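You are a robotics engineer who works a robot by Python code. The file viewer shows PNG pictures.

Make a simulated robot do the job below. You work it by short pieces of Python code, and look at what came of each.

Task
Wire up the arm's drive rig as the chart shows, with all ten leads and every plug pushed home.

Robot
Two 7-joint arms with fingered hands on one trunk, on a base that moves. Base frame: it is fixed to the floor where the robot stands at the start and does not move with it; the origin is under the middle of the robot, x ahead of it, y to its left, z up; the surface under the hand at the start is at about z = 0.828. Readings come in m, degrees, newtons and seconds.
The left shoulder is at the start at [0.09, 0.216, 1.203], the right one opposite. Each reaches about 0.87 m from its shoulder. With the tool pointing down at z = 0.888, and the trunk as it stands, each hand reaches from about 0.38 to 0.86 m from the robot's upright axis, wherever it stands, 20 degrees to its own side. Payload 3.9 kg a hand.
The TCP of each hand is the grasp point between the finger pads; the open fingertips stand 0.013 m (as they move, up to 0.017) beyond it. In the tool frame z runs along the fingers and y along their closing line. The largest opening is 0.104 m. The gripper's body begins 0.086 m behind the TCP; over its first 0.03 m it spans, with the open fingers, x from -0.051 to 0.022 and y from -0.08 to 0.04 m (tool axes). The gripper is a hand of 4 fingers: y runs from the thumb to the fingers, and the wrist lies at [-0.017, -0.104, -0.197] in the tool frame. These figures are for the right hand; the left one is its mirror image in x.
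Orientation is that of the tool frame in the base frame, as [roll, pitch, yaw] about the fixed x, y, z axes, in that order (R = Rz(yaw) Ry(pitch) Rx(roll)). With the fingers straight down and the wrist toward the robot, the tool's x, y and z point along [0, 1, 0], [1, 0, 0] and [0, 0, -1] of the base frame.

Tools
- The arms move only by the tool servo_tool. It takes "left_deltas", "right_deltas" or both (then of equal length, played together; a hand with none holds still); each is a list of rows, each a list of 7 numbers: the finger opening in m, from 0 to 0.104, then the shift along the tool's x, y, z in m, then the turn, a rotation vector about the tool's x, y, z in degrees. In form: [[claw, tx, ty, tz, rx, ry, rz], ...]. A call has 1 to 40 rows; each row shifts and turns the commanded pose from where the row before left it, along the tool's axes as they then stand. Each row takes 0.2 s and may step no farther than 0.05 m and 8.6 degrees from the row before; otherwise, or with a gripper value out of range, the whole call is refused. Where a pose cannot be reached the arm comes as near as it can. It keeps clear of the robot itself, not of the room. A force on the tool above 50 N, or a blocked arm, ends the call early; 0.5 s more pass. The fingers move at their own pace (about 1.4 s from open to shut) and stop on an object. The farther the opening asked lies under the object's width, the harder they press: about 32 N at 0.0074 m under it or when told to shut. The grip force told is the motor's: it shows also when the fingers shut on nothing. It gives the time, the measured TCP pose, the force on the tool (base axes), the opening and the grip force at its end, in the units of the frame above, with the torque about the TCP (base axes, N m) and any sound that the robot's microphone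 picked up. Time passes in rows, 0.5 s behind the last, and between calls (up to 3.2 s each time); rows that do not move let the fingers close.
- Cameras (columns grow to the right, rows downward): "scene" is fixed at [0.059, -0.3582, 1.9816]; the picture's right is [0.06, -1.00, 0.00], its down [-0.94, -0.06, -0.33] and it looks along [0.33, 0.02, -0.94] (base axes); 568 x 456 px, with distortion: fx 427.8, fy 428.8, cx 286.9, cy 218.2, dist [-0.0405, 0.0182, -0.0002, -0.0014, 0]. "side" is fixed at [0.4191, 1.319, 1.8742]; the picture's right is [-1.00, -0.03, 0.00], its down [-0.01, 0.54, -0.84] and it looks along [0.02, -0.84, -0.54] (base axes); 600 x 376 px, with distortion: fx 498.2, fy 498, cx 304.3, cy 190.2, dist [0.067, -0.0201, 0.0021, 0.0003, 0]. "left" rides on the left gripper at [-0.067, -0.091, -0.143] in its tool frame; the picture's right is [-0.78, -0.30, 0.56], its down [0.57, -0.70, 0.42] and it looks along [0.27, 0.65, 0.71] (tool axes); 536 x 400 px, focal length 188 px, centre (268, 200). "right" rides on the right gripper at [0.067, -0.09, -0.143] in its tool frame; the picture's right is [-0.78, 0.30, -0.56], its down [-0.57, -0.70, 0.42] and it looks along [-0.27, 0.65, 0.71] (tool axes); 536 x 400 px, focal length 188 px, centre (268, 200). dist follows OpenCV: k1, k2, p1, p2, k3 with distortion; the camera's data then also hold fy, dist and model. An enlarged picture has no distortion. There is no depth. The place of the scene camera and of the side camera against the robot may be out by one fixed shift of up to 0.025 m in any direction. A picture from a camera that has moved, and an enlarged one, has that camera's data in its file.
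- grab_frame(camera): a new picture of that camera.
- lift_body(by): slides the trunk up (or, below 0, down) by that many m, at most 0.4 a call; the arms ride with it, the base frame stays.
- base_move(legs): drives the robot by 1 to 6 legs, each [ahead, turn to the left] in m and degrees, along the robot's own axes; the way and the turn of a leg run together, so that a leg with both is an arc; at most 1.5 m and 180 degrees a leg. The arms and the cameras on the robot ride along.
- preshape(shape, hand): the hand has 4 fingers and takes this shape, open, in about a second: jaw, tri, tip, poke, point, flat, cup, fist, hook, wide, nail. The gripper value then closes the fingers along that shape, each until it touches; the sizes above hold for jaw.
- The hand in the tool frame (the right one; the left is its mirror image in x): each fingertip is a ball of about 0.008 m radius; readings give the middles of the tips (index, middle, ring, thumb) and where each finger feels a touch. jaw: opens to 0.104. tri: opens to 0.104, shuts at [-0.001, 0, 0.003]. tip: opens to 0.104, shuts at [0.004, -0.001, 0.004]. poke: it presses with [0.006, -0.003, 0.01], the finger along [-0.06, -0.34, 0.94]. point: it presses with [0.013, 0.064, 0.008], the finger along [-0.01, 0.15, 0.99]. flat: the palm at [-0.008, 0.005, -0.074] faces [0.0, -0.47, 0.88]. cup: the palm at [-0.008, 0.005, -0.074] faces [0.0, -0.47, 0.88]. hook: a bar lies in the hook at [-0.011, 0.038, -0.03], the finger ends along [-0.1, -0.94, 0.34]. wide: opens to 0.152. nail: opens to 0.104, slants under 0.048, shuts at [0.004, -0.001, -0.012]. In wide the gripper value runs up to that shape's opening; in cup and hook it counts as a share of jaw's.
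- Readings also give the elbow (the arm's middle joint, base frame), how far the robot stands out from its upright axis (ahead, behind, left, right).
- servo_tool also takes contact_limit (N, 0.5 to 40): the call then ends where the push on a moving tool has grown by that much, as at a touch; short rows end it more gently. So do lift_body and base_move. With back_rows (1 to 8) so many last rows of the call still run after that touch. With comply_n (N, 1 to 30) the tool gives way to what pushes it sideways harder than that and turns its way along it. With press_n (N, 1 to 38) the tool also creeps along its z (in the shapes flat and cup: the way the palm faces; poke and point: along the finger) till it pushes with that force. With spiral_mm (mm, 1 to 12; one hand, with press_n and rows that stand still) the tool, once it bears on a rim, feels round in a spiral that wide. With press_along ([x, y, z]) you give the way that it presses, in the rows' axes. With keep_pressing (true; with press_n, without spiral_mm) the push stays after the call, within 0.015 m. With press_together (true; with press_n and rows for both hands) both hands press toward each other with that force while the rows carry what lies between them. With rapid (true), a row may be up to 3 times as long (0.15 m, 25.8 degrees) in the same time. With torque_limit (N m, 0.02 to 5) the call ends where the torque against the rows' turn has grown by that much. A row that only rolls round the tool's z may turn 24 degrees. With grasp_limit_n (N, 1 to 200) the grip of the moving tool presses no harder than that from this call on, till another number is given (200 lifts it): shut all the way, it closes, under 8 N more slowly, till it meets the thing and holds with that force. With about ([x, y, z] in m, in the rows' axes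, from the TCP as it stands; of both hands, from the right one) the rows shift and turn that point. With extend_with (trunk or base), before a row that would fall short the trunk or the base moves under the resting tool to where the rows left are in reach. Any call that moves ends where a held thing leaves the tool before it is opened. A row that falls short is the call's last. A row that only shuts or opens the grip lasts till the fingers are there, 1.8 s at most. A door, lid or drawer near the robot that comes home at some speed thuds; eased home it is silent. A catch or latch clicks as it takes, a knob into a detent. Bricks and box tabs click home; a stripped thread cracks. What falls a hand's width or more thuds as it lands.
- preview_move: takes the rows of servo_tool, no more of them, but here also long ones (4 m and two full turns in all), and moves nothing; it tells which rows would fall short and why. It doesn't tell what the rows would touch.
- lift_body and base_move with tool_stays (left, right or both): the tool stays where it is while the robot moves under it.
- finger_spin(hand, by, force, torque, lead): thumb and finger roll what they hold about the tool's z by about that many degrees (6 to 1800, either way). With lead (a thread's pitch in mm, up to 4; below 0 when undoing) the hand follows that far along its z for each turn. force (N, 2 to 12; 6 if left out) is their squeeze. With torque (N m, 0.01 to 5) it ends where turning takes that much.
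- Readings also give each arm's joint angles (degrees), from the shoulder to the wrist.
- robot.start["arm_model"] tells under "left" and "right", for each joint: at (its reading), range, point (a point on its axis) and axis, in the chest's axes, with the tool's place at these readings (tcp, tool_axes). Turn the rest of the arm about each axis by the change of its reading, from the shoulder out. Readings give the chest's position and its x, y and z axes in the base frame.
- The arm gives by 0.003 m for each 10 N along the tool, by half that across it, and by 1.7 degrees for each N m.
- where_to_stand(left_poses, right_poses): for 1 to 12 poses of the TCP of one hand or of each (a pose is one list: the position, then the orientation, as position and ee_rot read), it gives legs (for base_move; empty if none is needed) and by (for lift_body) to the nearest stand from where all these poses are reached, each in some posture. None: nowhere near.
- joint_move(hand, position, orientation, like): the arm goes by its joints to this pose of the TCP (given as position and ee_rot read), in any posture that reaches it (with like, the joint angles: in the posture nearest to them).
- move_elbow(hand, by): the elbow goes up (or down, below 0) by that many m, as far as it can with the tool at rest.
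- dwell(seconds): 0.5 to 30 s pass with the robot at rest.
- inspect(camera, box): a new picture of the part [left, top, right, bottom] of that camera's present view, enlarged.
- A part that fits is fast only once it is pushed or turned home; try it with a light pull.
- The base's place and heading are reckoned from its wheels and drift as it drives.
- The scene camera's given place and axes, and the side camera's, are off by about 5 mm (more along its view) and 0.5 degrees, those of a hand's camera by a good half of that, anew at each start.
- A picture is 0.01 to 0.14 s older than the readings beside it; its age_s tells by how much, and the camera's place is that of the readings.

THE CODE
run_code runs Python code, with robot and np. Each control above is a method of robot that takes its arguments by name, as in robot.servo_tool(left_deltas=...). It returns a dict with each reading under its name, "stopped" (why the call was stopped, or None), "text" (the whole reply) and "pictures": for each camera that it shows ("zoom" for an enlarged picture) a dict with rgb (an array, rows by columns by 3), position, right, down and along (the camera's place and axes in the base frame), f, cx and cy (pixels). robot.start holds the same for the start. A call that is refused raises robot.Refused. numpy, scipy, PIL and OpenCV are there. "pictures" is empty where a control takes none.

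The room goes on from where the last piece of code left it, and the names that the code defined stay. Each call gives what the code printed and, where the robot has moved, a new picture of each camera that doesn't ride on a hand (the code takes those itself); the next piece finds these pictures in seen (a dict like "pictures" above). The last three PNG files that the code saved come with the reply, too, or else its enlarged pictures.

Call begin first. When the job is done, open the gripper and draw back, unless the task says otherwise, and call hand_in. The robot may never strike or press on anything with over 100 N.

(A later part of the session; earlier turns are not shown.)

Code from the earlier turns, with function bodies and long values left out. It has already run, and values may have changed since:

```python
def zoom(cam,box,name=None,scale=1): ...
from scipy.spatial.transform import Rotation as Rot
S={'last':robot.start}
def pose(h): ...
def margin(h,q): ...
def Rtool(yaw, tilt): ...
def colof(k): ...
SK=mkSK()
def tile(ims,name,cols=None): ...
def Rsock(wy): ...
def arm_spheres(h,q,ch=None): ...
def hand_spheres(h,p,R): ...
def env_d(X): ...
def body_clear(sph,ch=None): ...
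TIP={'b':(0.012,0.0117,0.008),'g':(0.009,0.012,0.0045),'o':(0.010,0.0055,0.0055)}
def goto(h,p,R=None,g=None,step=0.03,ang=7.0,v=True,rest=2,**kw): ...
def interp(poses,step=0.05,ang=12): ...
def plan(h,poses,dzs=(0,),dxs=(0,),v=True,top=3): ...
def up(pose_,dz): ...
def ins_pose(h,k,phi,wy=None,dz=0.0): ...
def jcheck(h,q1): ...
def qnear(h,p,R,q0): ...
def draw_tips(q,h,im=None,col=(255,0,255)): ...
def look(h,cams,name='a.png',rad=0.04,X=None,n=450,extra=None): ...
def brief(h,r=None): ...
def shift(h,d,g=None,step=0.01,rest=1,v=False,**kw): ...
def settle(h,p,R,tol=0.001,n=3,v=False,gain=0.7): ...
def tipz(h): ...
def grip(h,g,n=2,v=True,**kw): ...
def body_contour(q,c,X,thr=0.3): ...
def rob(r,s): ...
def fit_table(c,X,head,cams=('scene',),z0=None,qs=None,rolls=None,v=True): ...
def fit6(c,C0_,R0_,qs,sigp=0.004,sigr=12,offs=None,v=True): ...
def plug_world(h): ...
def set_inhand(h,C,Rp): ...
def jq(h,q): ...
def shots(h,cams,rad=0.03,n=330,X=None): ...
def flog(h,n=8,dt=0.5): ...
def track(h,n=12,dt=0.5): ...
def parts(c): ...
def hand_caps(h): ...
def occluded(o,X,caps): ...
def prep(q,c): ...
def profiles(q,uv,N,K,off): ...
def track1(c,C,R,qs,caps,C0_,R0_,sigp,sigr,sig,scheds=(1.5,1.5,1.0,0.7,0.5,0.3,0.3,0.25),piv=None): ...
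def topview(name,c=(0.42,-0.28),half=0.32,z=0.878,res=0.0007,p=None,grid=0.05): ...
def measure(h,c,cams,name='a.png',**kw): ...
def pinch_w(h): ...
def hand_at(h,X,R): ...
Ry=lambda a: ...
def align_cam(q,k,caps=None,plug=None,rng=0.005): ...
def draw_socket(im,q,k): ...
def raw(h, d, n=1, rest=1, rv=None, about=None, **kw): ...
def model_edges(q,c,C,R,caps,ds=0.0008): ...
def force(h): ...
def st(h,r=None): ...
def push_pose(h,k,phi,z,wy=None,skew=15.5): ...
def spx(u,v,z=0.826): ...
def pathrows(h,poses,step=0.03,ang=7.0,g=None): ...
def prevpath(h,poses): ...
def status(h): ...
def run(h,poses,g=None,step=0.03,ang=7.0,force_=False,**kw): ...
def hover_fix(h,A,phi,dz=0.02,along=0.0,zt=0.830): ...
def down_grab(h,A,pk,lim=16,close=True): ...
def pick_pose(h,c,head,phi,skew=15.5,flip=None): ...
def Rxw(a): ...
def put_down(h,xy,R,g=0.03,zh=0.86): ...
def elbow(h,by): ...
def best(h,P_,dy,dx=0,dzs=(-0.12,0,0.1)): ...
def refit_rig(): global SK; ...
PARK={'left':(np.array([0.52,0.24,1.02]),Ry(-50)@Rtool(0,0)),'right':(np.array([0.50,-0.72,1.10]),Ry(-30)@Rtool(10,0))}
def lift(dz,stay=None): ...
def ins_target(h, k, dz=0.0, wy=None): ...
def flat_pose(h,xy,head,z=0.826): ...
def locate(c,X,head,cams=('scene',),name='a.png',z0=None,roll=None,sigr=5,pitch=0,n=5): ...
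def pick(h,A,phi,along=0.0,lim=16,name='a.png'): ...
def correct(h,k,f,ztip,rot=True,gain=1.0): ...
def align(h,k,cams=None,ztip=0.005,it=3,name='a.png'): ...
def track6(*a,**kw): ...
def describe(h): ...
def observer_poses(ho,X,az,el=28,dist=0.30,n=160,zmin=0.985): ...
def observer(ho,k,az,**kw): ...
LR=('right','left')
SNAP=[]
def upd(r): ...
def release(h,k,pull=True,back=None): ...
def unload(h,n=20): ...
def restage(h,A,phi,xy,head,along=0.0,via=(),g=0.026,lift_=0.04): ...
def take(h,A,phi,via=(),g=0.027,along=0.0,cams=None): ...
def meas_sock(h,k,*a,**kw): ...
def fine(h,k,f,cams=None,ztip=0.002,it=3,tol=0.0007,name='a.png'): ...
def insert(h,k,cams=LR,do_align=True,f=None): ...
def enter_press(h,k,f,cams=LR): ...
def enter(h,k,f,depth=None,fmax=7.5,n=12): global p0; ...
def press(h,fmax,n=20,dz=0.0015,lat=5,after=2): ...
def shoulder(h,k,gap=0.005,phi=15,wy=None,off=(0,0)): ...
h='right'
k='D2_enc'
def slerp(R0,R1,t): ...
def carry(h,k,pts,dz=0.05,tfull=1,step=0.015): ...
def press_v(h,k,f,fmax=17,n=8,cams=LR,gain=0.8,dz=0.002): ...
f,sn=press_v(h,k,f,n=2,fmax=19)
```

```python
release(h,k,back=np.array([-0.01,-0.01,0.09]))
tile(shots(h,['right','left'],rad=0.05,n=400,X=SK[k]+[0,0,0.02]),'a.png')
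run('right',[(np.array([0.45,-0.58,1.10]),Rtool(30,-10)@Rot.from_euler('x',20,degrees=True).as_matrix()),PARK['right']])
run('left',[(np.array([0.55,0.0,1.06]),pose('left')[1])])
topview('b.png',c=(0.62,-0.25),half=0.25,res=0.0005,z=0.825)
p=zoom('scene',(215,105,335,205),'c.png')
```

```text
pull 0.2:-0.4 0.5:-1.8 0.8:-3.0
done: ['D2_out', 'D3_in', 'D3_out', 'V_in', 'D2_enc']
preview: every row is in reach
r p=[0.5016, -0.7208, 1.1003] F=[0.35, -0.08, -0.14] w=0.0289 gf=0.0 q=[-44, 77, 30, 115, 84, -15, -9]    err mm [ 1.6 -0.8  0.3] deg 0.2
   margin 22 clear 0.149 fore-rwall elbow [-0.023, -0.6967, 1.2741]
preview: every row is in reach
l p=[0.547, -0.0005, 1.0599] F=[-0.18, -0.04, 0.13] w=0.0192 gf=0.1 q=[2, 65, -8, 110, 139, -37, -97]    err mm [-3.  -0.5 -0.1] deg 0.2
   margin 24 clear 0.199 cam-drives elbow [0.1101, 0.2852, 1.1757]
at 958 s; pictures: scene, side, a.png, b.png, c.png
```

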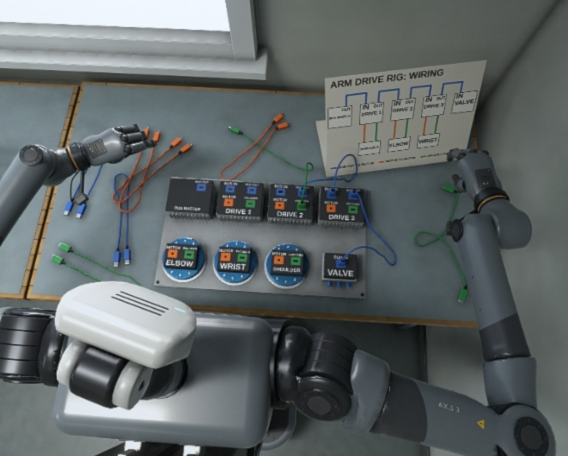

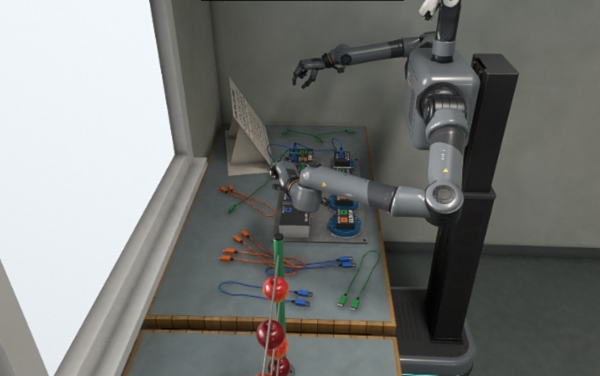

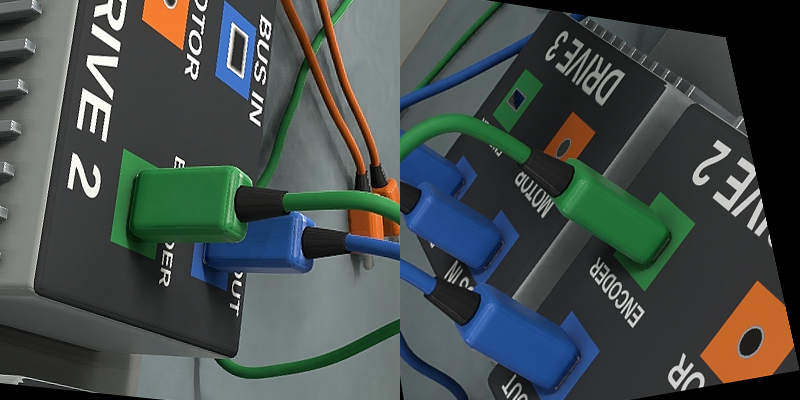

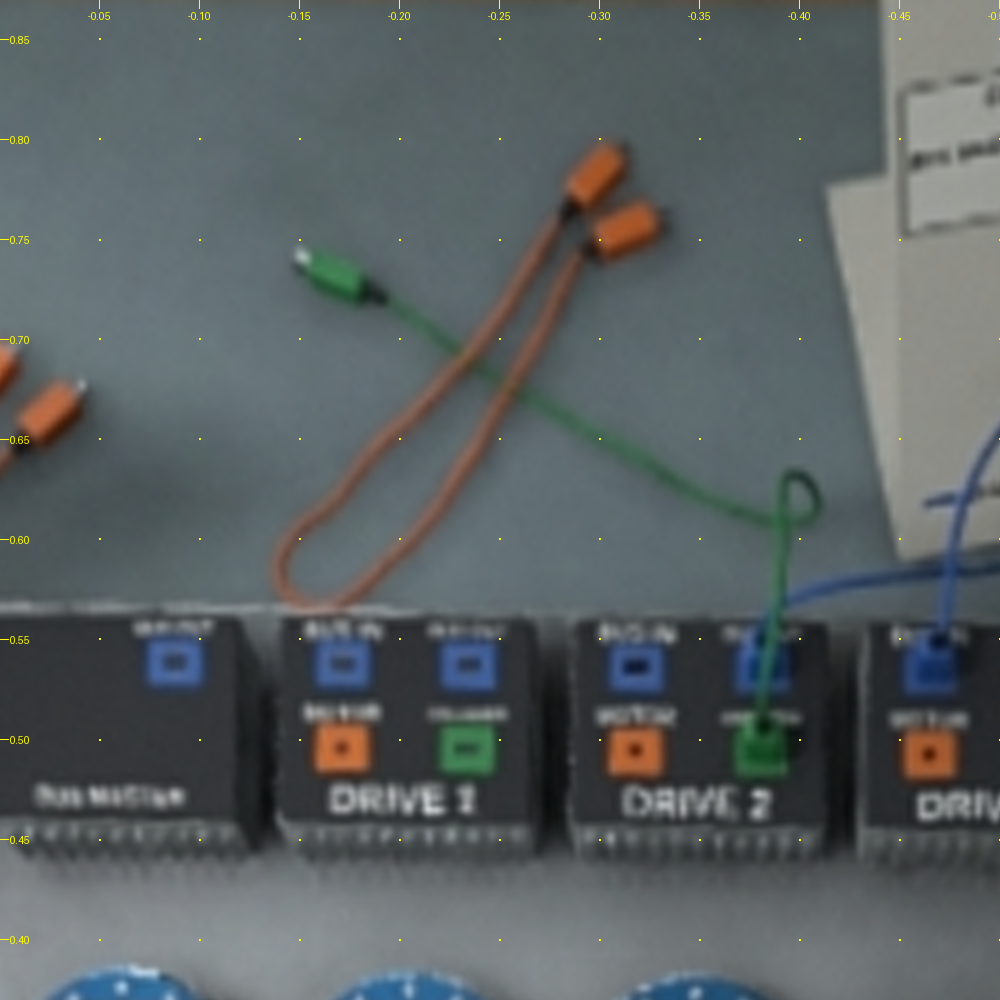

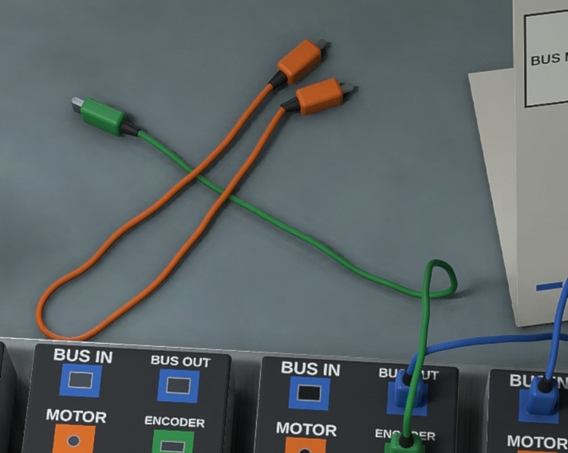

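```python
elbow('right',-0.15)
h='left'
Aa=locate('o',(0.782,-0.299),-45,cams=('scene','side'),name='a.png')
Ab=locate('o',(0.755,-0.315),-68,cams=('scene','side'),name='b.png')
for A in (Aa,Ab):
    pk=pick_pose(h,[*A['c'][:2],0.830],A['head'],47); print(pk[0],pk[1][:,1],pk[1][:,2])
    plan(h,[up(pk,0.08),pk,up(pk,0.15),ins_pose(h,'D3_mot',47,dz=0.15),ins_pose(h,'D3_mot',47)],dzs=(0,-0.05,-0.1),top=5)
print(S['last']['left_joint angles'])
```

```text
elbow [-0.003, -0.6446, 1.1262] [-19, 48, 31, 116, 71, -46, -20] None
  roll 0 score 138; -> o [ 0.7779 -0.2994  0.8257] head -42.9 pitch -0.5 bank 2.6 roll 0 ['scene', 'side'] off [ 0.  -0.  -0.1  0.4]
  roll 0 score 133; -> o [ 0.7517 -0.3142  0.8258] head -66.9 pitch -0.8 bank 2.9 roll 0 ['scene', 'side'] off [ 0.  -0.  -0.2  0.3]
[ 0.7734 -0.2962  0.83  ] [ 0.5032  0.8477 -0.1682] [ 0.513  -0.4496 -0.7312]
  dz -0.05 dx 0 margin -1 q0 [ 75 -10 -98  18  46 -48 151] q1 [  80    6 -112   86   -8  -53   69] clear 0.041 palm-sill body 0.119
  dz -0.05 dx 0 margin -1 q0 [ 68 -18  29  24 123  48 -67] q1 [  47    6  -68   90  161   50 -169] clear 0.041 palm-sill body 0.120
  dz -0.1 dx 0 margin -1 q0 [  88   -1  -96   18 -115   50  -47] q1 [ 117   -3 -112   88 -157   49 -101] clear 0.041 palm-sill body 0.150
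  dz -0.1 dx 0 margin -1 q0 [ 67  -8 -50  31   3 -61 139] q1 [ 42   4 -77  90 -17 -53  18] clear 0.041 palm-sill body 0.110
  dz -0.1 dx 0 margin -1 q0 [ 62 -19  16  41 137  58 -75] q1 [  51    8  -65   96  161   56 -169] clear 0.041 palm-sill body 0.107
[ 0.749  -0.3095  0.83  ] [ 0.8039  0.5705 -0.1682] [ 0.2864 -0.6191 -0.7312]
  dz -0.1 dx 0 margin 23 q0 [ 58   7 -54  55  15 -54 118] q1 [ 70  10 -97  92  -7 -56  48] clear 0.030 cam-motors body 0.116
  dz -0.1 dx 0 margin 7 q0 [  87   15  -96   42 -112   36  -62] q1 [ 116   -2 -111   89 -157   50 -103] clear 0.030 cam-motors body 0.085
  dz 0 dx 0 margin -1 q0 [ 59  -1 -67  33  16 -36 127] q1 [  69    3 -111   76  -16  -50   67] clear 0.037 palm-sill body 0.118
  dz 0 dx 0 margin -1 q0 [  69    1  -60   19 -142   30  -78] q1 [ 107  -17 -123   75 -161   50  -92] clear 0.037 palm-sill body 0.141
  dz 0 dx 0 margin -1 q0 [  75    0  -91   16 -112   26  -75] q1 [ 108  -17 -124   75 -161   50  -91] clear 0.037 palm-sill body 0.143
[2.5, 65.4, -8.8, 110.5, 139.9, -37.5, -97.6]
at 959 s; pictures: scene, side, a.png, b.png
```

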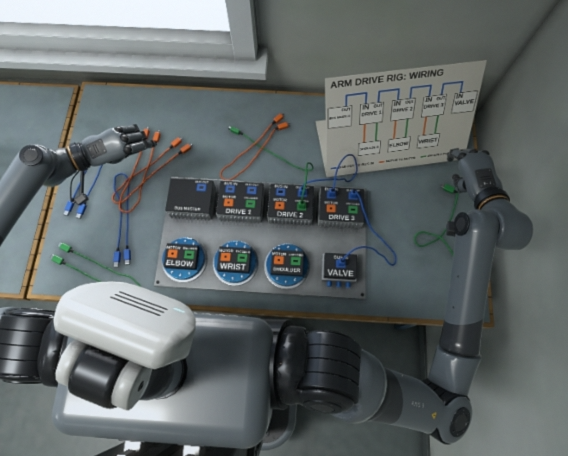

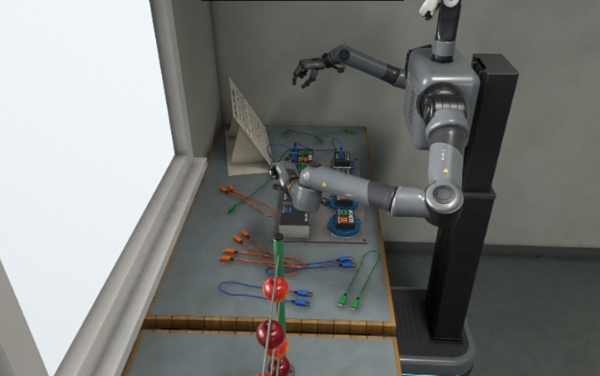

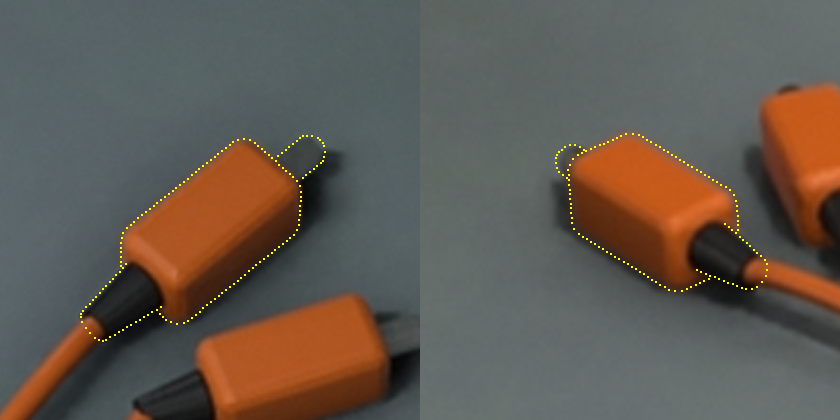

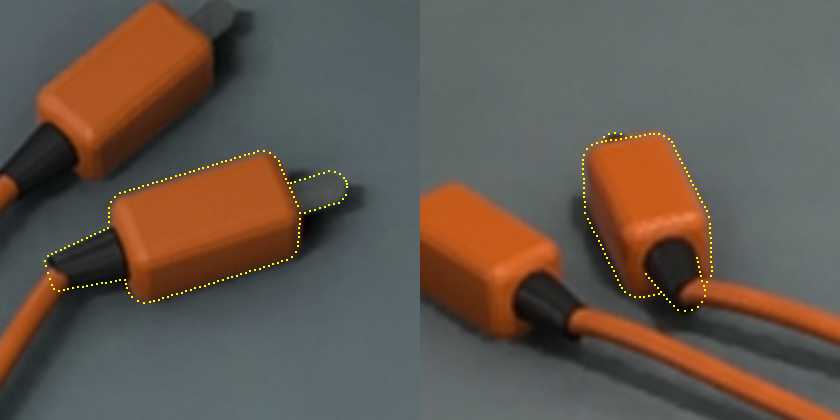

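```python
A=Ab
pk=pick_pose(h,[*A['c'][:2],0.830],A['head'],47)
lift(-0.1,'both')
P1=(np.array([0.60,-0.10,1.08]),pk[1])
c=plan(h,[P1,(np.array([0.70,-0.28,0.98]),pk[1]),up(pk,0.08),pk,up(pk,0.15),ins_pose(h,'D3_mot',47,dz=0.15),ins_pose(h,'D3_mot',47)],top=4)
for c_ in c[:3]: print(jcheck(h,c_['q0']))
print(S['last']['left_joint angles'])
```

```text
chest z 1.2044 L [0.5471, -0.0008, 1.0613] R [0.5021, -0.7215, 1.0992] None
  dz 0 dx 0 margin 19 q0 [ 29  20 -18 122  16 -95  91] q1 [ 66  10 -95  92  -9 -56  45] clear 0.030 cam-motors body 0.105
  dz 0 dx 0 margin 18 q0 [ 38  52 -34 126  35 -81 115] q1 [ 70  10 -98  92  -7 -56  49] clear 0.030 cam-motors body 0.117
  dz 0 dx 0 margin 6 q0 [  70   75  -59  111 -117   59  -66] q1 [ 115   -3 -111   88 -158   50 -103] clear 0.030 cam-motors body 0.090
((np.float64(0.06851558647888777), 'tcp-drives'), np.float64(0.11827900998537313), np.float64(0.9965150922414528))
((np.float64(0.07523341128597953), 'tcp-drives'), np.float64(0.2081714588579588), np.float64(1.0032334112859795))
((np.float64(0.10796552883027581), 'tcp-sill'), np.float64(0.217059456553776), np.float64(1.0581262697939418))
[3.9, 76.4, -1.5, 117.0, 144.6, -34.4, -86.7]
at 962 s; pictures: scene, side
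```

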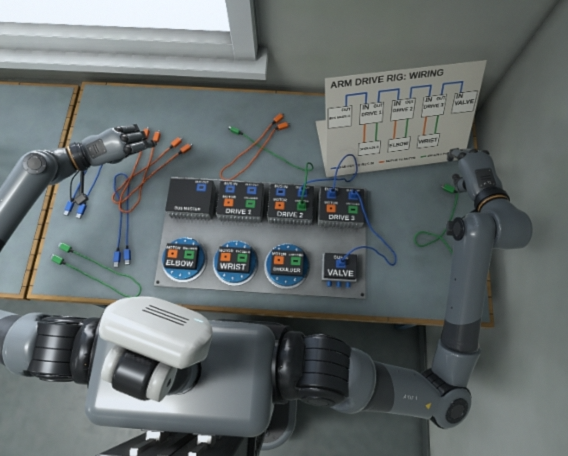

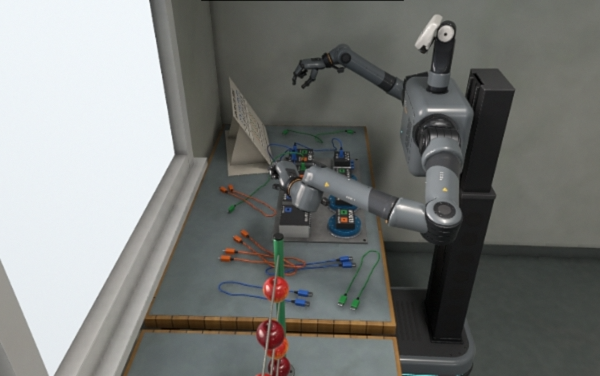

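```python
shift(h,[0,0.05,0.05],step=0.02)
q,e=qnear(h,np.array([0.62,-0.05,1.12]),pk[1],c[1]['q0']); print(np.round(q),e,jcheck(h,q))
jq(h,q); status(h)
ok=run(h,[(np.array([0.70,-0.27,1.0]),pk[1]),up(pk,0.08)],g=0.024)
q,e=qnear(h,*pk,S['last']['left_joint angles']); sp=arm_spheres(h,q); print(np.round(q),margin(h,q),sorted([(round(env_d(X)[0]-r,3),n,env_d(X)[1]) for X,r,n in sp])[:6])
tile(shots(h,['left','side','scene'],rad=0.06,n=420,X=A['c']+[0,0,0.02]),'a.png')
```

```text
[ 40.  59. -27. 123.  46. -79. 109.] 4.2728577661801057e-16 ((np.float64(0.1291181325772056), 'tcp-drives'), np.float64(0.23541616050547398), np.float64(1.0568862856030554))
l p=[0.6198, -0.0514, 1.1209] F=[-0.3, 1.0, 0.3] w=0.0192 gf=0.0 q=[40, 60, -27, 123, 46, -78, 110]    elbow [0.2472, 0.2462, 1.1169]
   margin 21 clear 0.210 palm-sill elbow [0.2472, 0.2462, 1.1169]
preview: every row is in reach
l p=[0.7486, -0.3106, 0.9102] F=[0.39, -0.12, -0.2] w=0.0247 gf=0.1 q=[61, 9, -61, 56, 20, -52, 122]    err mm [-0.4 -1.1  0.2] deg 0.3
   margin 33 clear 0.037 palm-sill elbow [0.3393, -0.0066, 1.077]
[ 58.   1. -61.  38.  14. -40. 123.] 23.69972406480919 [(np.float64(0.036), 'palm', 'table'), (np.float64(0.053), 'palm', 'table'), (np.float64(0.072), 'fore', 'drives'), (np.float64(0.074), 'fore', 'drives'), (np.float64(0.078), 'wrist', 'table'), (np.float64(0.088), 'fore', 'drives')]
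at 971 s; pictures: scene, side, a.png
```

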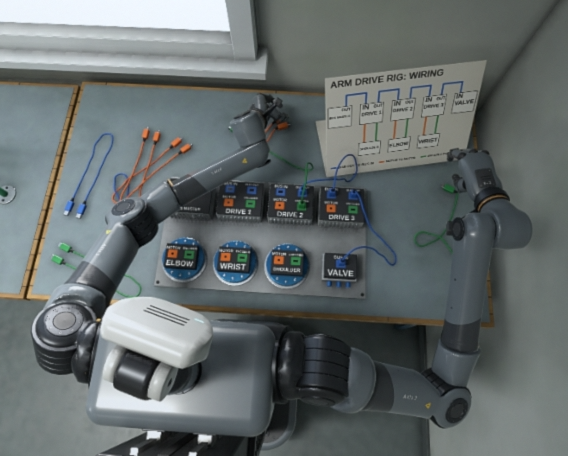

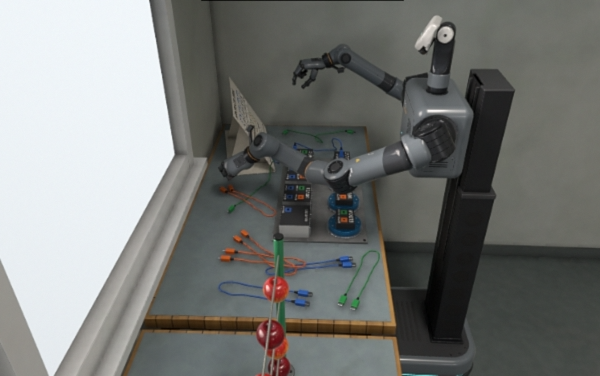

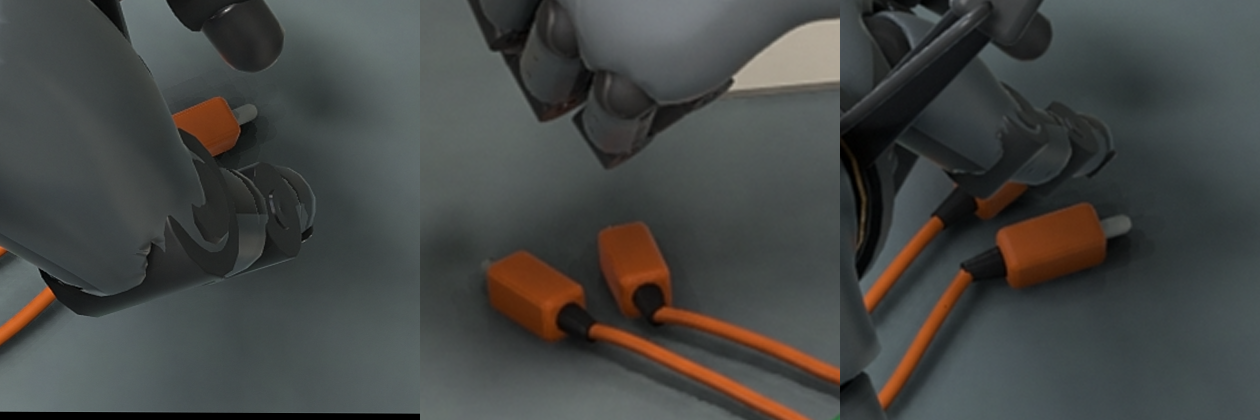

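```python
pk,ims=hover_fix(h,A,47,along=-0.001)
yv=pk[1][:,1]*[1,1,0]; yv/=np.linalg.norm(yv)
pk=(pk[0]-0.0015*yv,pk[1]); settle(h,*up(pk,0.02))
down_grab(h,A,pk,close=False); print(S['last']['left_fingertips'],force(h))
tile(ims+shots(h,['left','side','scene'],rad=0.04,n=420,X=A['c']),'a.png',cols=2)
```

```text
hand camera sees plug shifted by [ 0.  -1.1  0. ] score 45
settled err mm [ 1.6 -0.9 -0.2]
l p=[0.7478, -0.3097, 0.8362] F=[-0.4, 0.0, 0.3] w=0.0256 gf=0.0 q=[59, 3, -65, 42, 16, -41, 126] STOP stopped in row 9 (left hand): the force on the tool changed by as much as was asked; the c  [' [[-0.004, 0.0302, -0.0007], -, -, -]'] err mm [ 0.4  0.5 12.2] deg 0.1
tips [0.8357 0.8377] xy err [0.4 0.5 6.2]
[[-0.0092, 0.0213, 0.0041], [0.0106, -0.0039, -0.0461], [0.0294, -0.0074, -0.0542], [-0.0003, -0.0213, 0.0031]] [-0.4  0.   0.3]
at 982 s; pictures: scene, side, a.png
```

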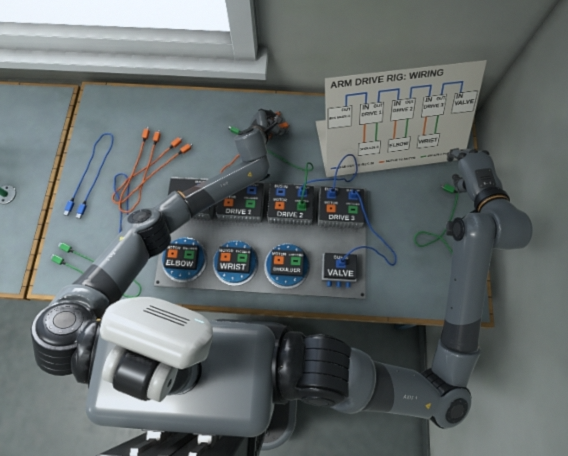

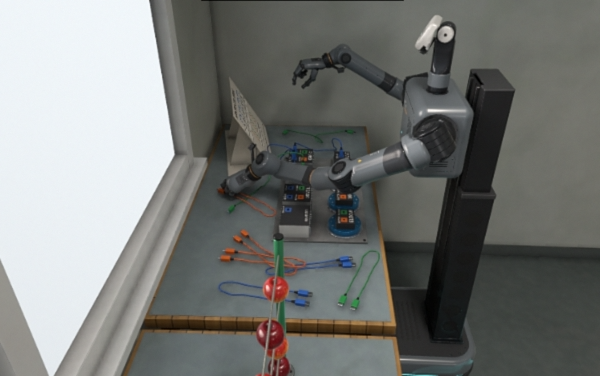

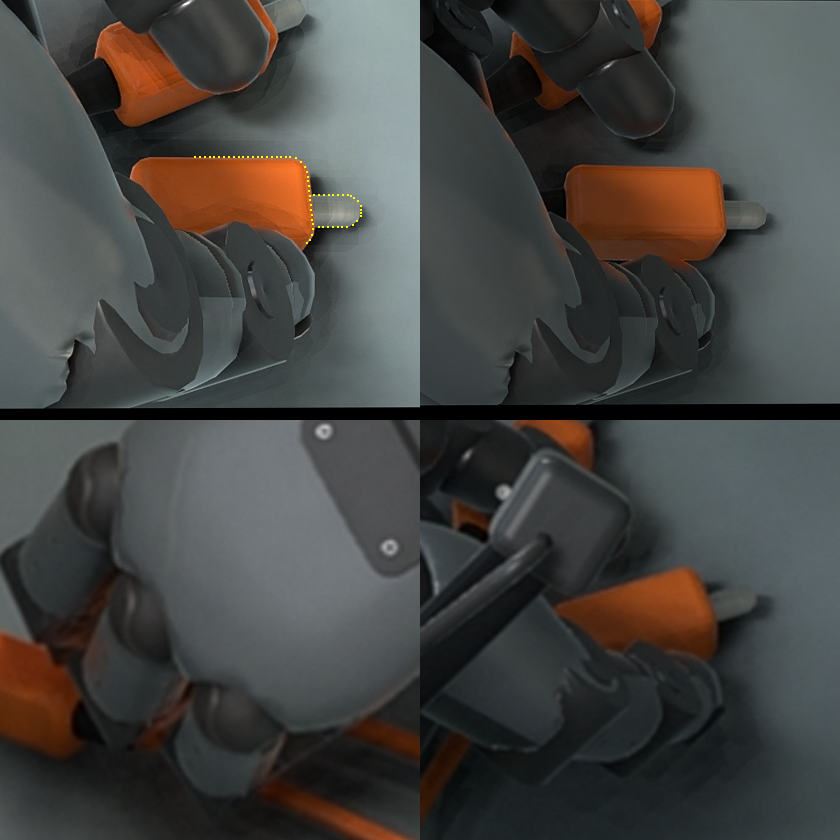

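```python
grip(h,0.042,n=2); grip(h,0.026,n=2)
down_grab(h,A,pk,close=False); print(S['last']['left_fingertips'],force(h))
tile(shots(h,['left','side','scene'],rad=0.04,n=420,X=A['c']),'a.png')
```

```text
l p=[0.7477, -0.3101, 0.8365] F=[-0.03, -0.28, 0.46] w=0.0419 gf=0.1 q=[59, 3, -65, 42, 16, -41, 126]   [' [[-0.0044, 0.0377, -0.0023], -, -, -]']
l p=[0.7479, -0.3099, 0.8362] F=[0.03, -0.11, 0.19] w=0.0243 gf=0.0 q=[59, 3, -65, 42, 16, -41, 126]   
l p=[0.7485, -0.3106, 0.8311] F=[0.0, -1.2, 1.0] w=0.0254 gf=0.0 q=[59, 2, -65, 40, 16, -40, 126] STOP stopped in row 6 (left hand): the force on the tool changed by as much as was asked; the c  [' [[-0.0045, 0.0351, -0.0097], -, -, -]'] err mm [ 1.1 -0.4  7.1] deg 0.2
tips [0.8299 0.8321] xy err [ 1.1 -0.4  1.1]
[[-0.0083, 0.0204, 0.0044], [0.0105, -0.0026, -0.0455], [0.0298, -0.0074, -0.0554], [0.0001, -0.0222, 0.0036]] [ 0.  -1.2  1. ]
at 986 s; pictures: scene, side, a.png
```

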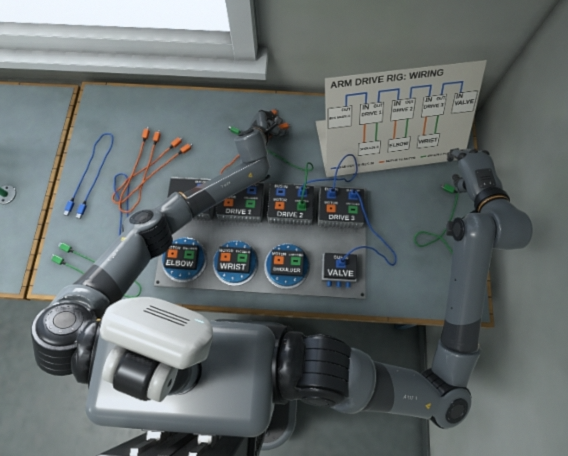

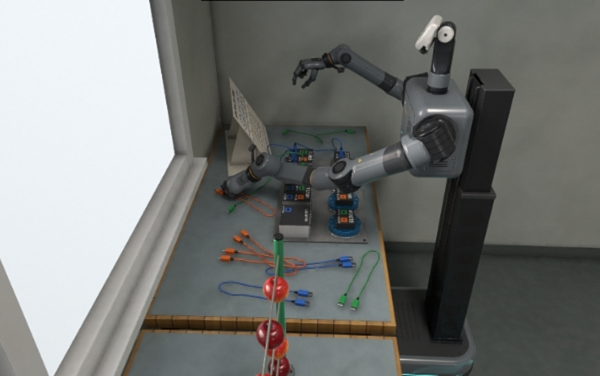

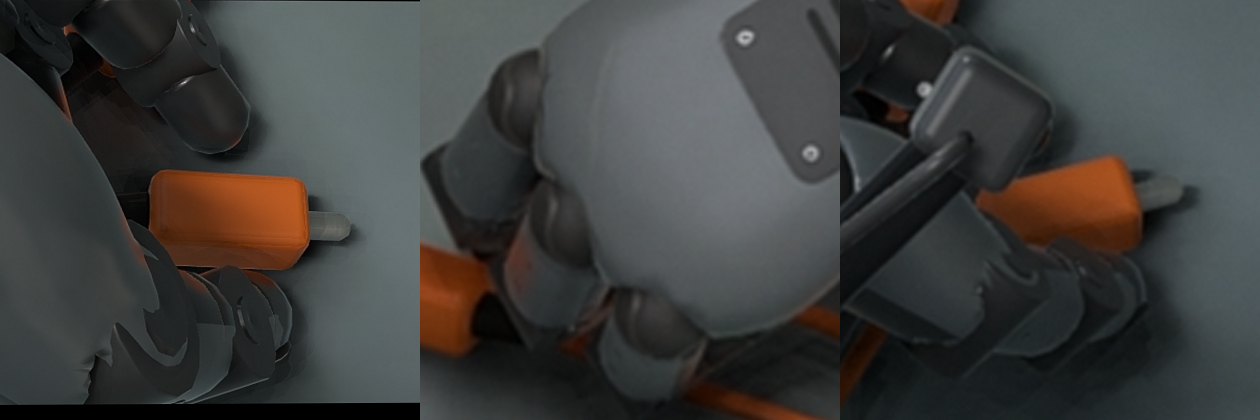

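```python
r=raw(h,[0,0,-0.0012],1,2); r=grip(h,0.0,n=3,grasp_limit_n=16); print(S['last'][h+'_fingertips'])
C=pinch_w(h); C[2]=A['c'][2]+0.0015; set_inhand(h,C,A['R'])
r=shift(h,[-0.003,0,0.03],step=0.008,v=True); shift(h,[-0.03,0,0.05],step=0.012)
f=measure(h,'o',(h,'side','scene'),'a.png',n=12,jr=7,sigr=12); grip(h,0.0,n=1,grasp_limit_n=24,v=False)
k='D3_mot'; I=ins_target(h,k); print(I[0],I[1],hand_spheres(h,*I)[1])
```

```text
l p=[0.7482, -0.3111, 0.8315] F=[-0.08, -0.81, 2.37] w=0.0061 gf=16.1 q=[58, 2, -65, 40, 16, -40, 126]   [' [[-0.0062, 0.0064, 0.004], -, -, [0.0011, -0.0095, 0.0048]]']
[[-0.008, 0.0104, 0.0036], [0.0106, -0.0027, -0.055], [0.0304, -0.0064, -0.0619], [0.001, -0.0132, 0.0029]]
l p=[0.7452, -0.3098, 0.8596] F=[-0.9, 0.0, -0.2] w=0.0067 gf=7.3 q=[58, 5, -62, 48, 16, -46, 124]   [' [[-0.0045, 0.0051, 0.0039], -, -, [0.0003, -0.0084, 0.0028]]'] err mm [ 0.   1.3 -1.9] deg 0.5
phi 40.9 slew -10.1 pinch [-0.9  2.1  4.2] | axis [ 0.223 -0.969 -0.109] width [0.956 0.195 0.22 ] tip [ 0.7209 -0.34    0.9033]
[ 0.4676 -0.4612  0.899 ] [[ 0.6254  0.3966  0.672 ]
 [ 0.5324 -0.8465  0.0042]
 [ 0.5705  0.3551 -0.7406]] (array([ 0.2939, -0.4212,  0.9348]), 0.022, 'cam')
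at 993 s; pictures: scene, side, a.png
```

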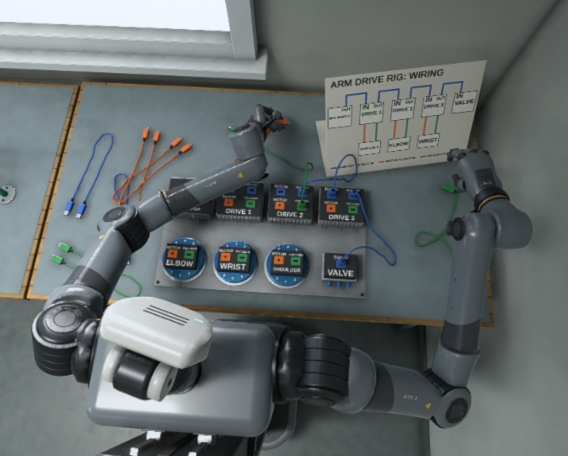

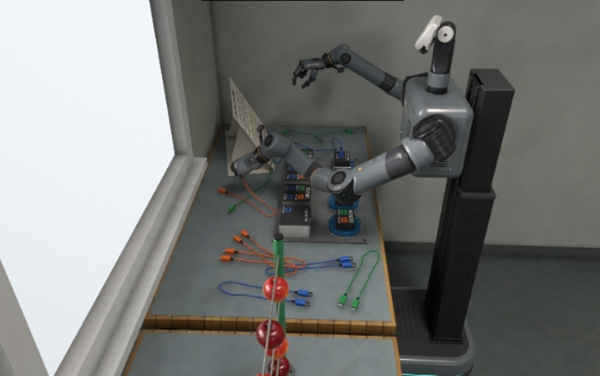

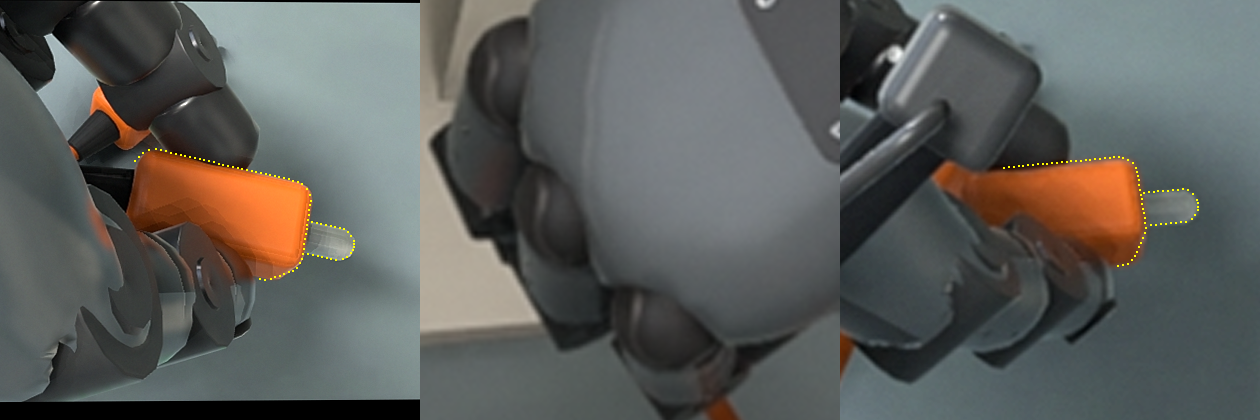

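```python
ok=carry(h,k,[(0.66,-0.30,1.03),(0.53,-0.37,1.07),(0.46,-0.45,1.04)],tfull=2)
if ok:
    print(observer('right',k,-80))
    f=measure(h,'o',LR,'a.png',n=10,jr=6,sigr=10)
    print(hand_spheres(h,*ins_target(h,k))[1])
topview('b.png',c=(0.58,-0.35),half=0.28,res=0.0006,z=0.84)
```

```text
preview: every row is in reach
preview: every row is in reach
l p=[0.468, -0.4612, 0.9481] F=[0.36, 0.01, -0.07] w=0.0057 gf=10.8 q=[79, 9, -98, 97, 0, -68, 67]   [' [[-0.0048, 0.0062, 0.0043], -, -, [0.0001, -0.0071, 0.0029]]'] err mm [ 0.4 -0.  -0.9] deg 0.1
   margin 33 clear 0.083 cam-motors elbow [0.3657, -0.0327, 1.1449]
preview: every row is in reach
r p=[0.629, -0.5715, 1.0252] F=[0.36, -0.11, 0.02] w=0.0289 gf=0.0 q=[29, 47, 12, 73, 109, -90, -119]    err mm [-2.1  0.1 -0.9] deg 0.2
   margin 24 clear 0.138 upper-motors elbow [0.2147, -0.6279, 1.0588]
True
phi 45.1 slew -11.9 pinch [-2.5  2.3  4.9] | axis [-0.078  0.021 -0.997] width [ 0.051 -0.998 -0.025] tip [ 0.4708 -0.4596  0.9151]
(array([ 0.2936, -0.4098,  0.9221]), 0.022, 'cam')
at 1007 s; pictures: scene, side, a.png, b.png
```

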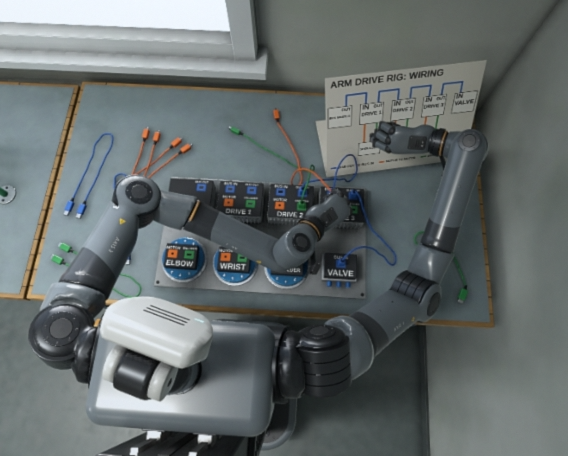

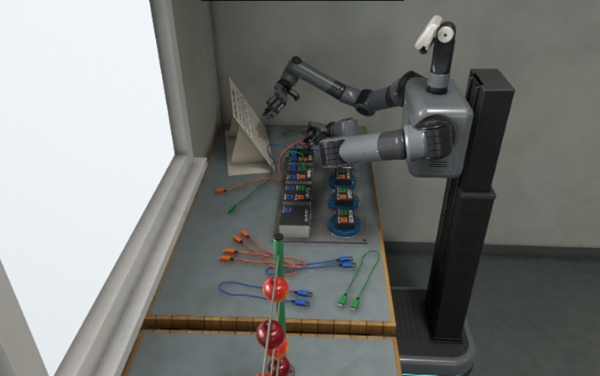

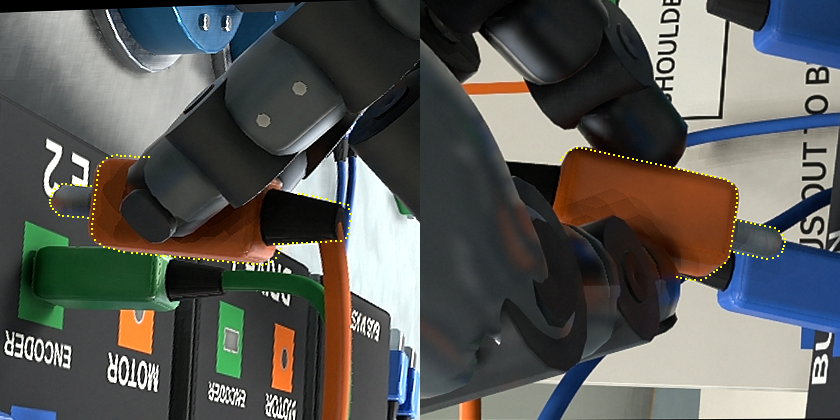

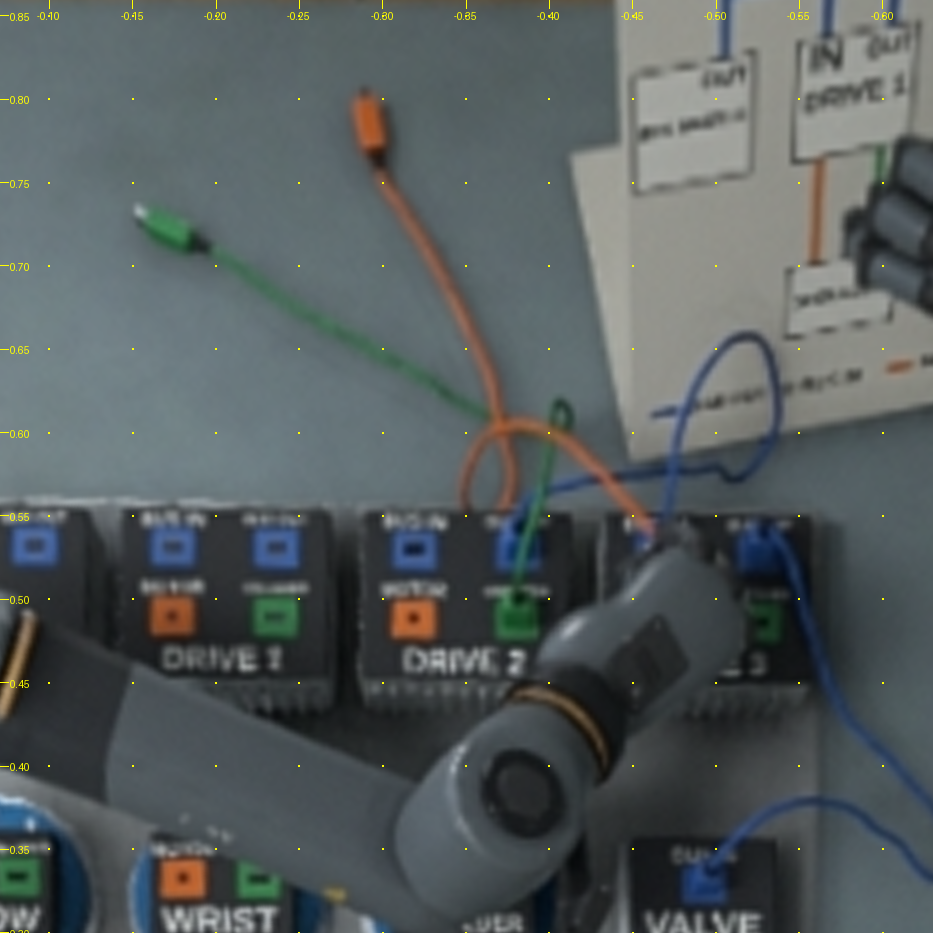

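```python
f=align(h,k,LR,it=3,name=None)
f=fine(h,k,f,LR,it=4,name='a.png'); status(h)
```

```text
phi 46.0 slew -10.8 pinch [-1.1  2.7  4. ]  | tip [-3.2 -0.3 11.5] tilt [-0.6 -1.4] yaw err 1.3 gap 21.5 sc 139 
phi 45.6 slew -10.3 pinch [-0.6  1.7  4.5]  | tip [-1.2  0.3  5.1] tilt [ 0.4 -0.3] yaw err 0.3 gap 15.1 sc 138 
phi 45.5 slew -10.3 pinch [-0.8  3.3  3.5]  | tip [1.  0.2 4.5] tilt [ 0.4 -0.3] yaw err 0.3 gap 14.5 sc 136 
phi 45.8 slew -10.7 pinch [-2.7  4.1  3.4]  | tip [-0.5 -0.2  1.9] tilt [0.  0.1] yaw err 0.0 gap 11.9 sc 134 
   margin 31 clear 0.035 cam-motors elbow [0.36, -0.0324, 1.1324]
at 1012 s; pictures: scene, side, a.png
```

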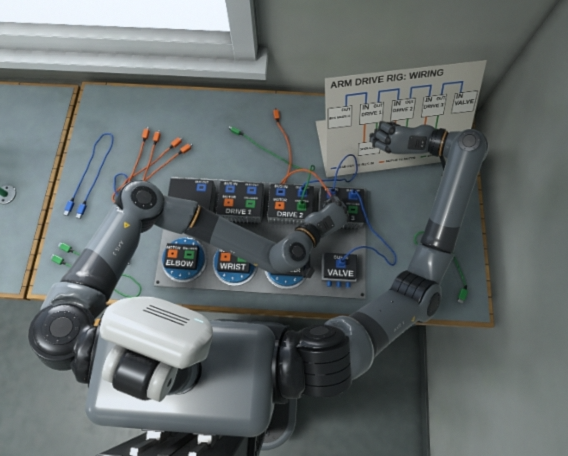

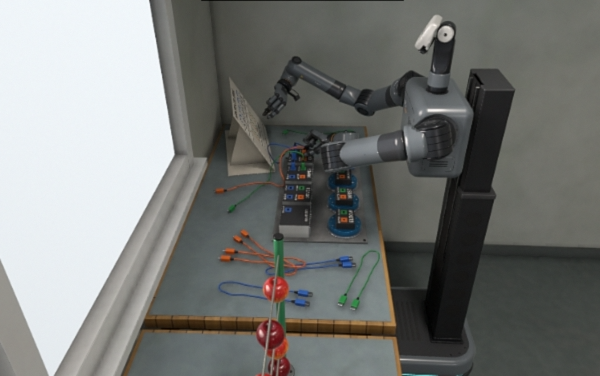

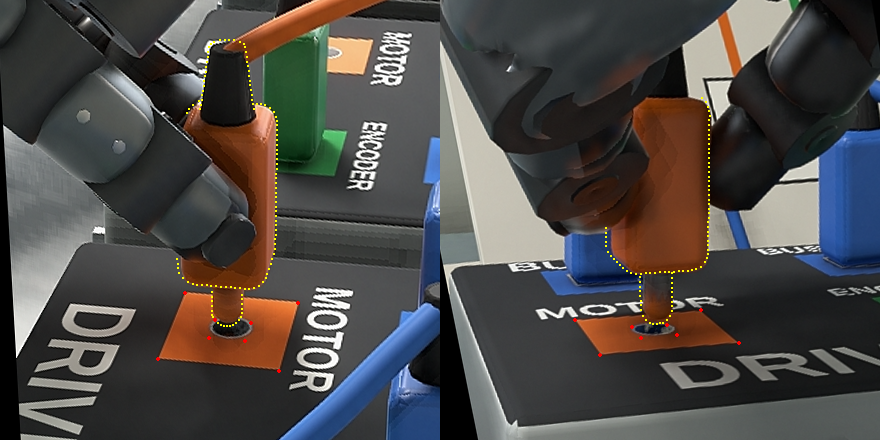

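```python
def enter_press(h,k,f,cams=LR,fmax=18,n=8):
    n0=len(SNAP); z=enter(h,k,f,fmax=5.5,depth=TIP[colof(k)][0]*0.8)
    C,R=plug_world(h); set_inhand(h,C+[0,0,0.0015],R)
    f=meas_sock(h,k,cams,'b.png',jr=4,jp=0.0015); e=f['tip']-SK[k]
    if len(SNAP)>n0: return f,True
    if e[2]>-0.002 or np.linalg.norm(f['R'][:2,0])>0.19: print('not in'); return f,False
    return press_v(h,k,f,fmax=fmax,n=n,cams=cams)
f,sn=enter_press(h,k,f); print(sn)
```

```text
enter 0.1:-0.2(-0,-0)t-3 -1.0:0.5(-0,-1)t-3 -2.7:1.2(0,0)t-3 -3.1:2.3(-0,0)t-5 -3.7:3.4(0,0)t-5 -5.4:4.1(1,1)t-5 -6.1:5.1(1,1)t-5 -6.6:5.7(1,1)t-5
phi 43.1 slew -13.7 pinch [-0.1  3.   3.9]  | tip [-0.7  0.5 -3.9] tilt [2.3 3.2] yaw err -6.4 gap 6.0 sc 97 
  d [ 0.8  1.1 -2. ] F [-1.2 -1.4  9.5] phi 44.3 slew -14.6 pinch [0.4 1.2 2.4]  | tip [-1.1  0.8 -5. ] tilt [1.1 3.8] yaw err -8.8 gap 4.9 sc 101 
  d [ 0.4  1.4 -2. ] F [-1.3 -2.3 10.8] phi 43.8 slew -13.3 pinch [-0.3  2.7  2.3]  | tip [-1.   0.6 -5.5] tilt [1.9 2.6] yaw err -8.7 gap 4.4 sc 86 
   SOUND 1020.6 ['heard: snap']
  d [ 0.7  0.9 -2. ] F [-1.2 -3.1  8.5] phi 45.5 slew -11.4 pinch [-1.9  2.2  2.6]  | tip [ -1.1   0.8 -10.1] tilt [0.4 0.4] yaw err -8.1 gap -0.1 sc 71 
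True
at 1021 s; pictures: scene, side, b.png
```

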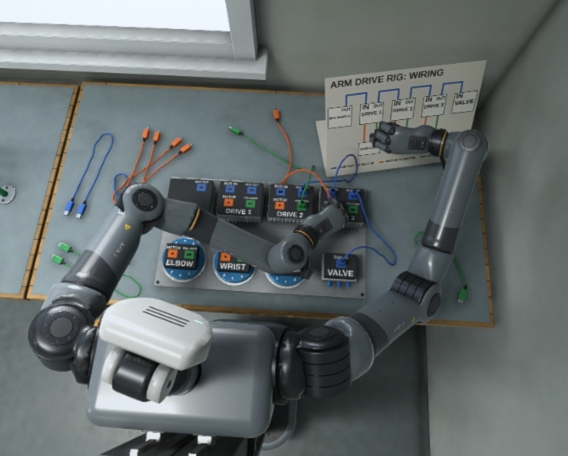

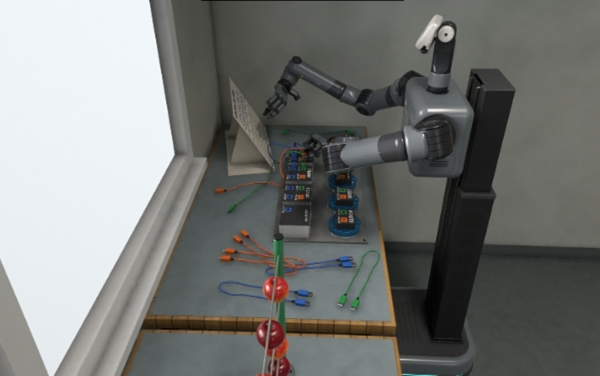

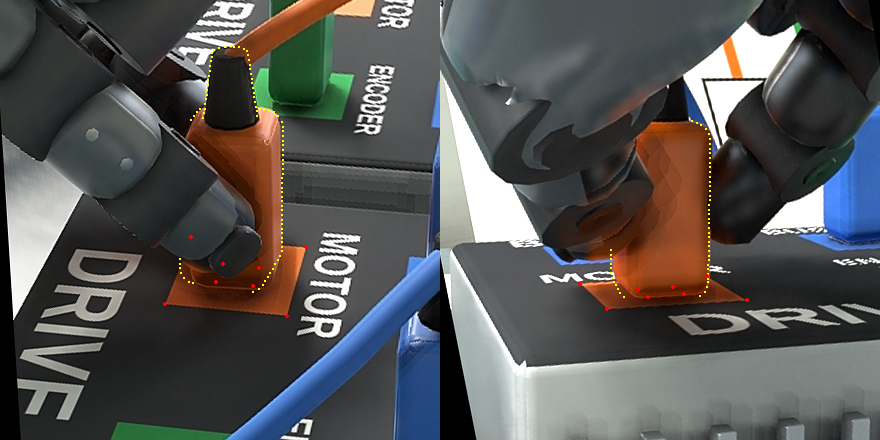

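```python
release(h,k,back=np.array([-0.01,0.02,0.10]))
tile(shots(h,['right','left'],rad=0.05,n=400,X=SK[k]+[0,0,0.02]),'c.png')
run('right',[(np.array([0.55,-0.65,1.08]),slerp(pose('right')[1],PARK['right'][1],0.5)),PARK['right']])
run('left',[(np.array([0.50,-0.15,1.08]),pose('left')[1]),(np.array([0.55,0.05,1.06]),pose('left')[1])])
A=locate('o',(0.793,-0.292),8,cams=('scene','side'),name='a.png')
for hh in LR:
    pk=pick_pose(hh,[*A['c'][:2],0.830],A['head'],47); print(hh,pk[0],pk[1][:,1],pk[1][:,2])
    plan(hh,[(pk[0]+[-0.03,0,0.07],pk[1]),pk],dzs=(0,-0.05,-0.1),top=4)
topview('b.png',c=(0.58,-0.35),half=0.28,res=0.0006,z=0.84)
```

```text
pull 0.2:-1.3 0.7:-3.4
done: ['D2_out', 'D3_in', 'D3_out', 'V_in', 'D2_enc', 'D3_mot']
preview: every row is in reach
r p=[0.5002, -0.7193, 1.102] F=[0.01, -0.28, 0.48] w=0.0289 gf=0.1 q=[-17, 56, 39, 119, 74, -53, -11]    err mm [0.2 0.7 2. ] deg 0.1
   margin 25 clear 0.150 fore-rwall elbow [0.0109, -0.6682, 1.0614]
preview: every row is in reach
l p=[0.5467, 0.0503, 1.0579] F=[0.14, 0.14, -0.24] w=0.0279 gf=0.2 q=[-9, 82, 0, 116, -59, 17, 94]    err mm [-3.3  0.3 -2.1] deg 0.5
   margin 28 clear 0.208 cam-motors elbow [0.0777, 0.3111, 1.1609]
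  roll 0 score 152; -> o [ 0.7911 -0.293   0.8258] head 11.0 pitch 0.1 bank 1.6 roll 0 ['scene', 'side'] off [ 0.  -0.   0.1  0.4]
right [ 0.7857 -0.2934  0.83  ] [-0.0207 -0.9855 -0.1682] [ 0.6731  0.1106 -0.7312]
  dz -0.1 dx 0 margin 28 q0 [  99   26 -103   51 -111   74  -19] q1 [  90   14 -103   30 -113   67  -25] clear 0.036 palm-table body 0.174
  dz -0.05 dx 0 margin 18 q0 [ 53   1 -31  54 -16 -89 145] q1 [ 62  -4 -34  26 -13 -71 154] clear 0.036 palm-table body 0.117
  dz -0.1 dx 0 margin 19 q0 [ 55  -1 -24  57 -20 -92 139] q1 [ 60  -4 -26  36 -19 -78 147] clear 0.012 upper-motors body 0.120
  dz -0.05 dx 0 margin 16 q0 [  95   23 -104   48 -113   71  -17] q1 [  84    6 -102   18 -115   63  -27] clear 0.036 palm-table body 0.162
left [ 0.7859 -0.2947  0.83  ] [-0.3888  0.9059 -0.1682] [ 0.6655  0.1499 -0.7312]
  no posture at the first pose
at 1046 s; pictures: scene, side, c.png, a.png, b.png
```

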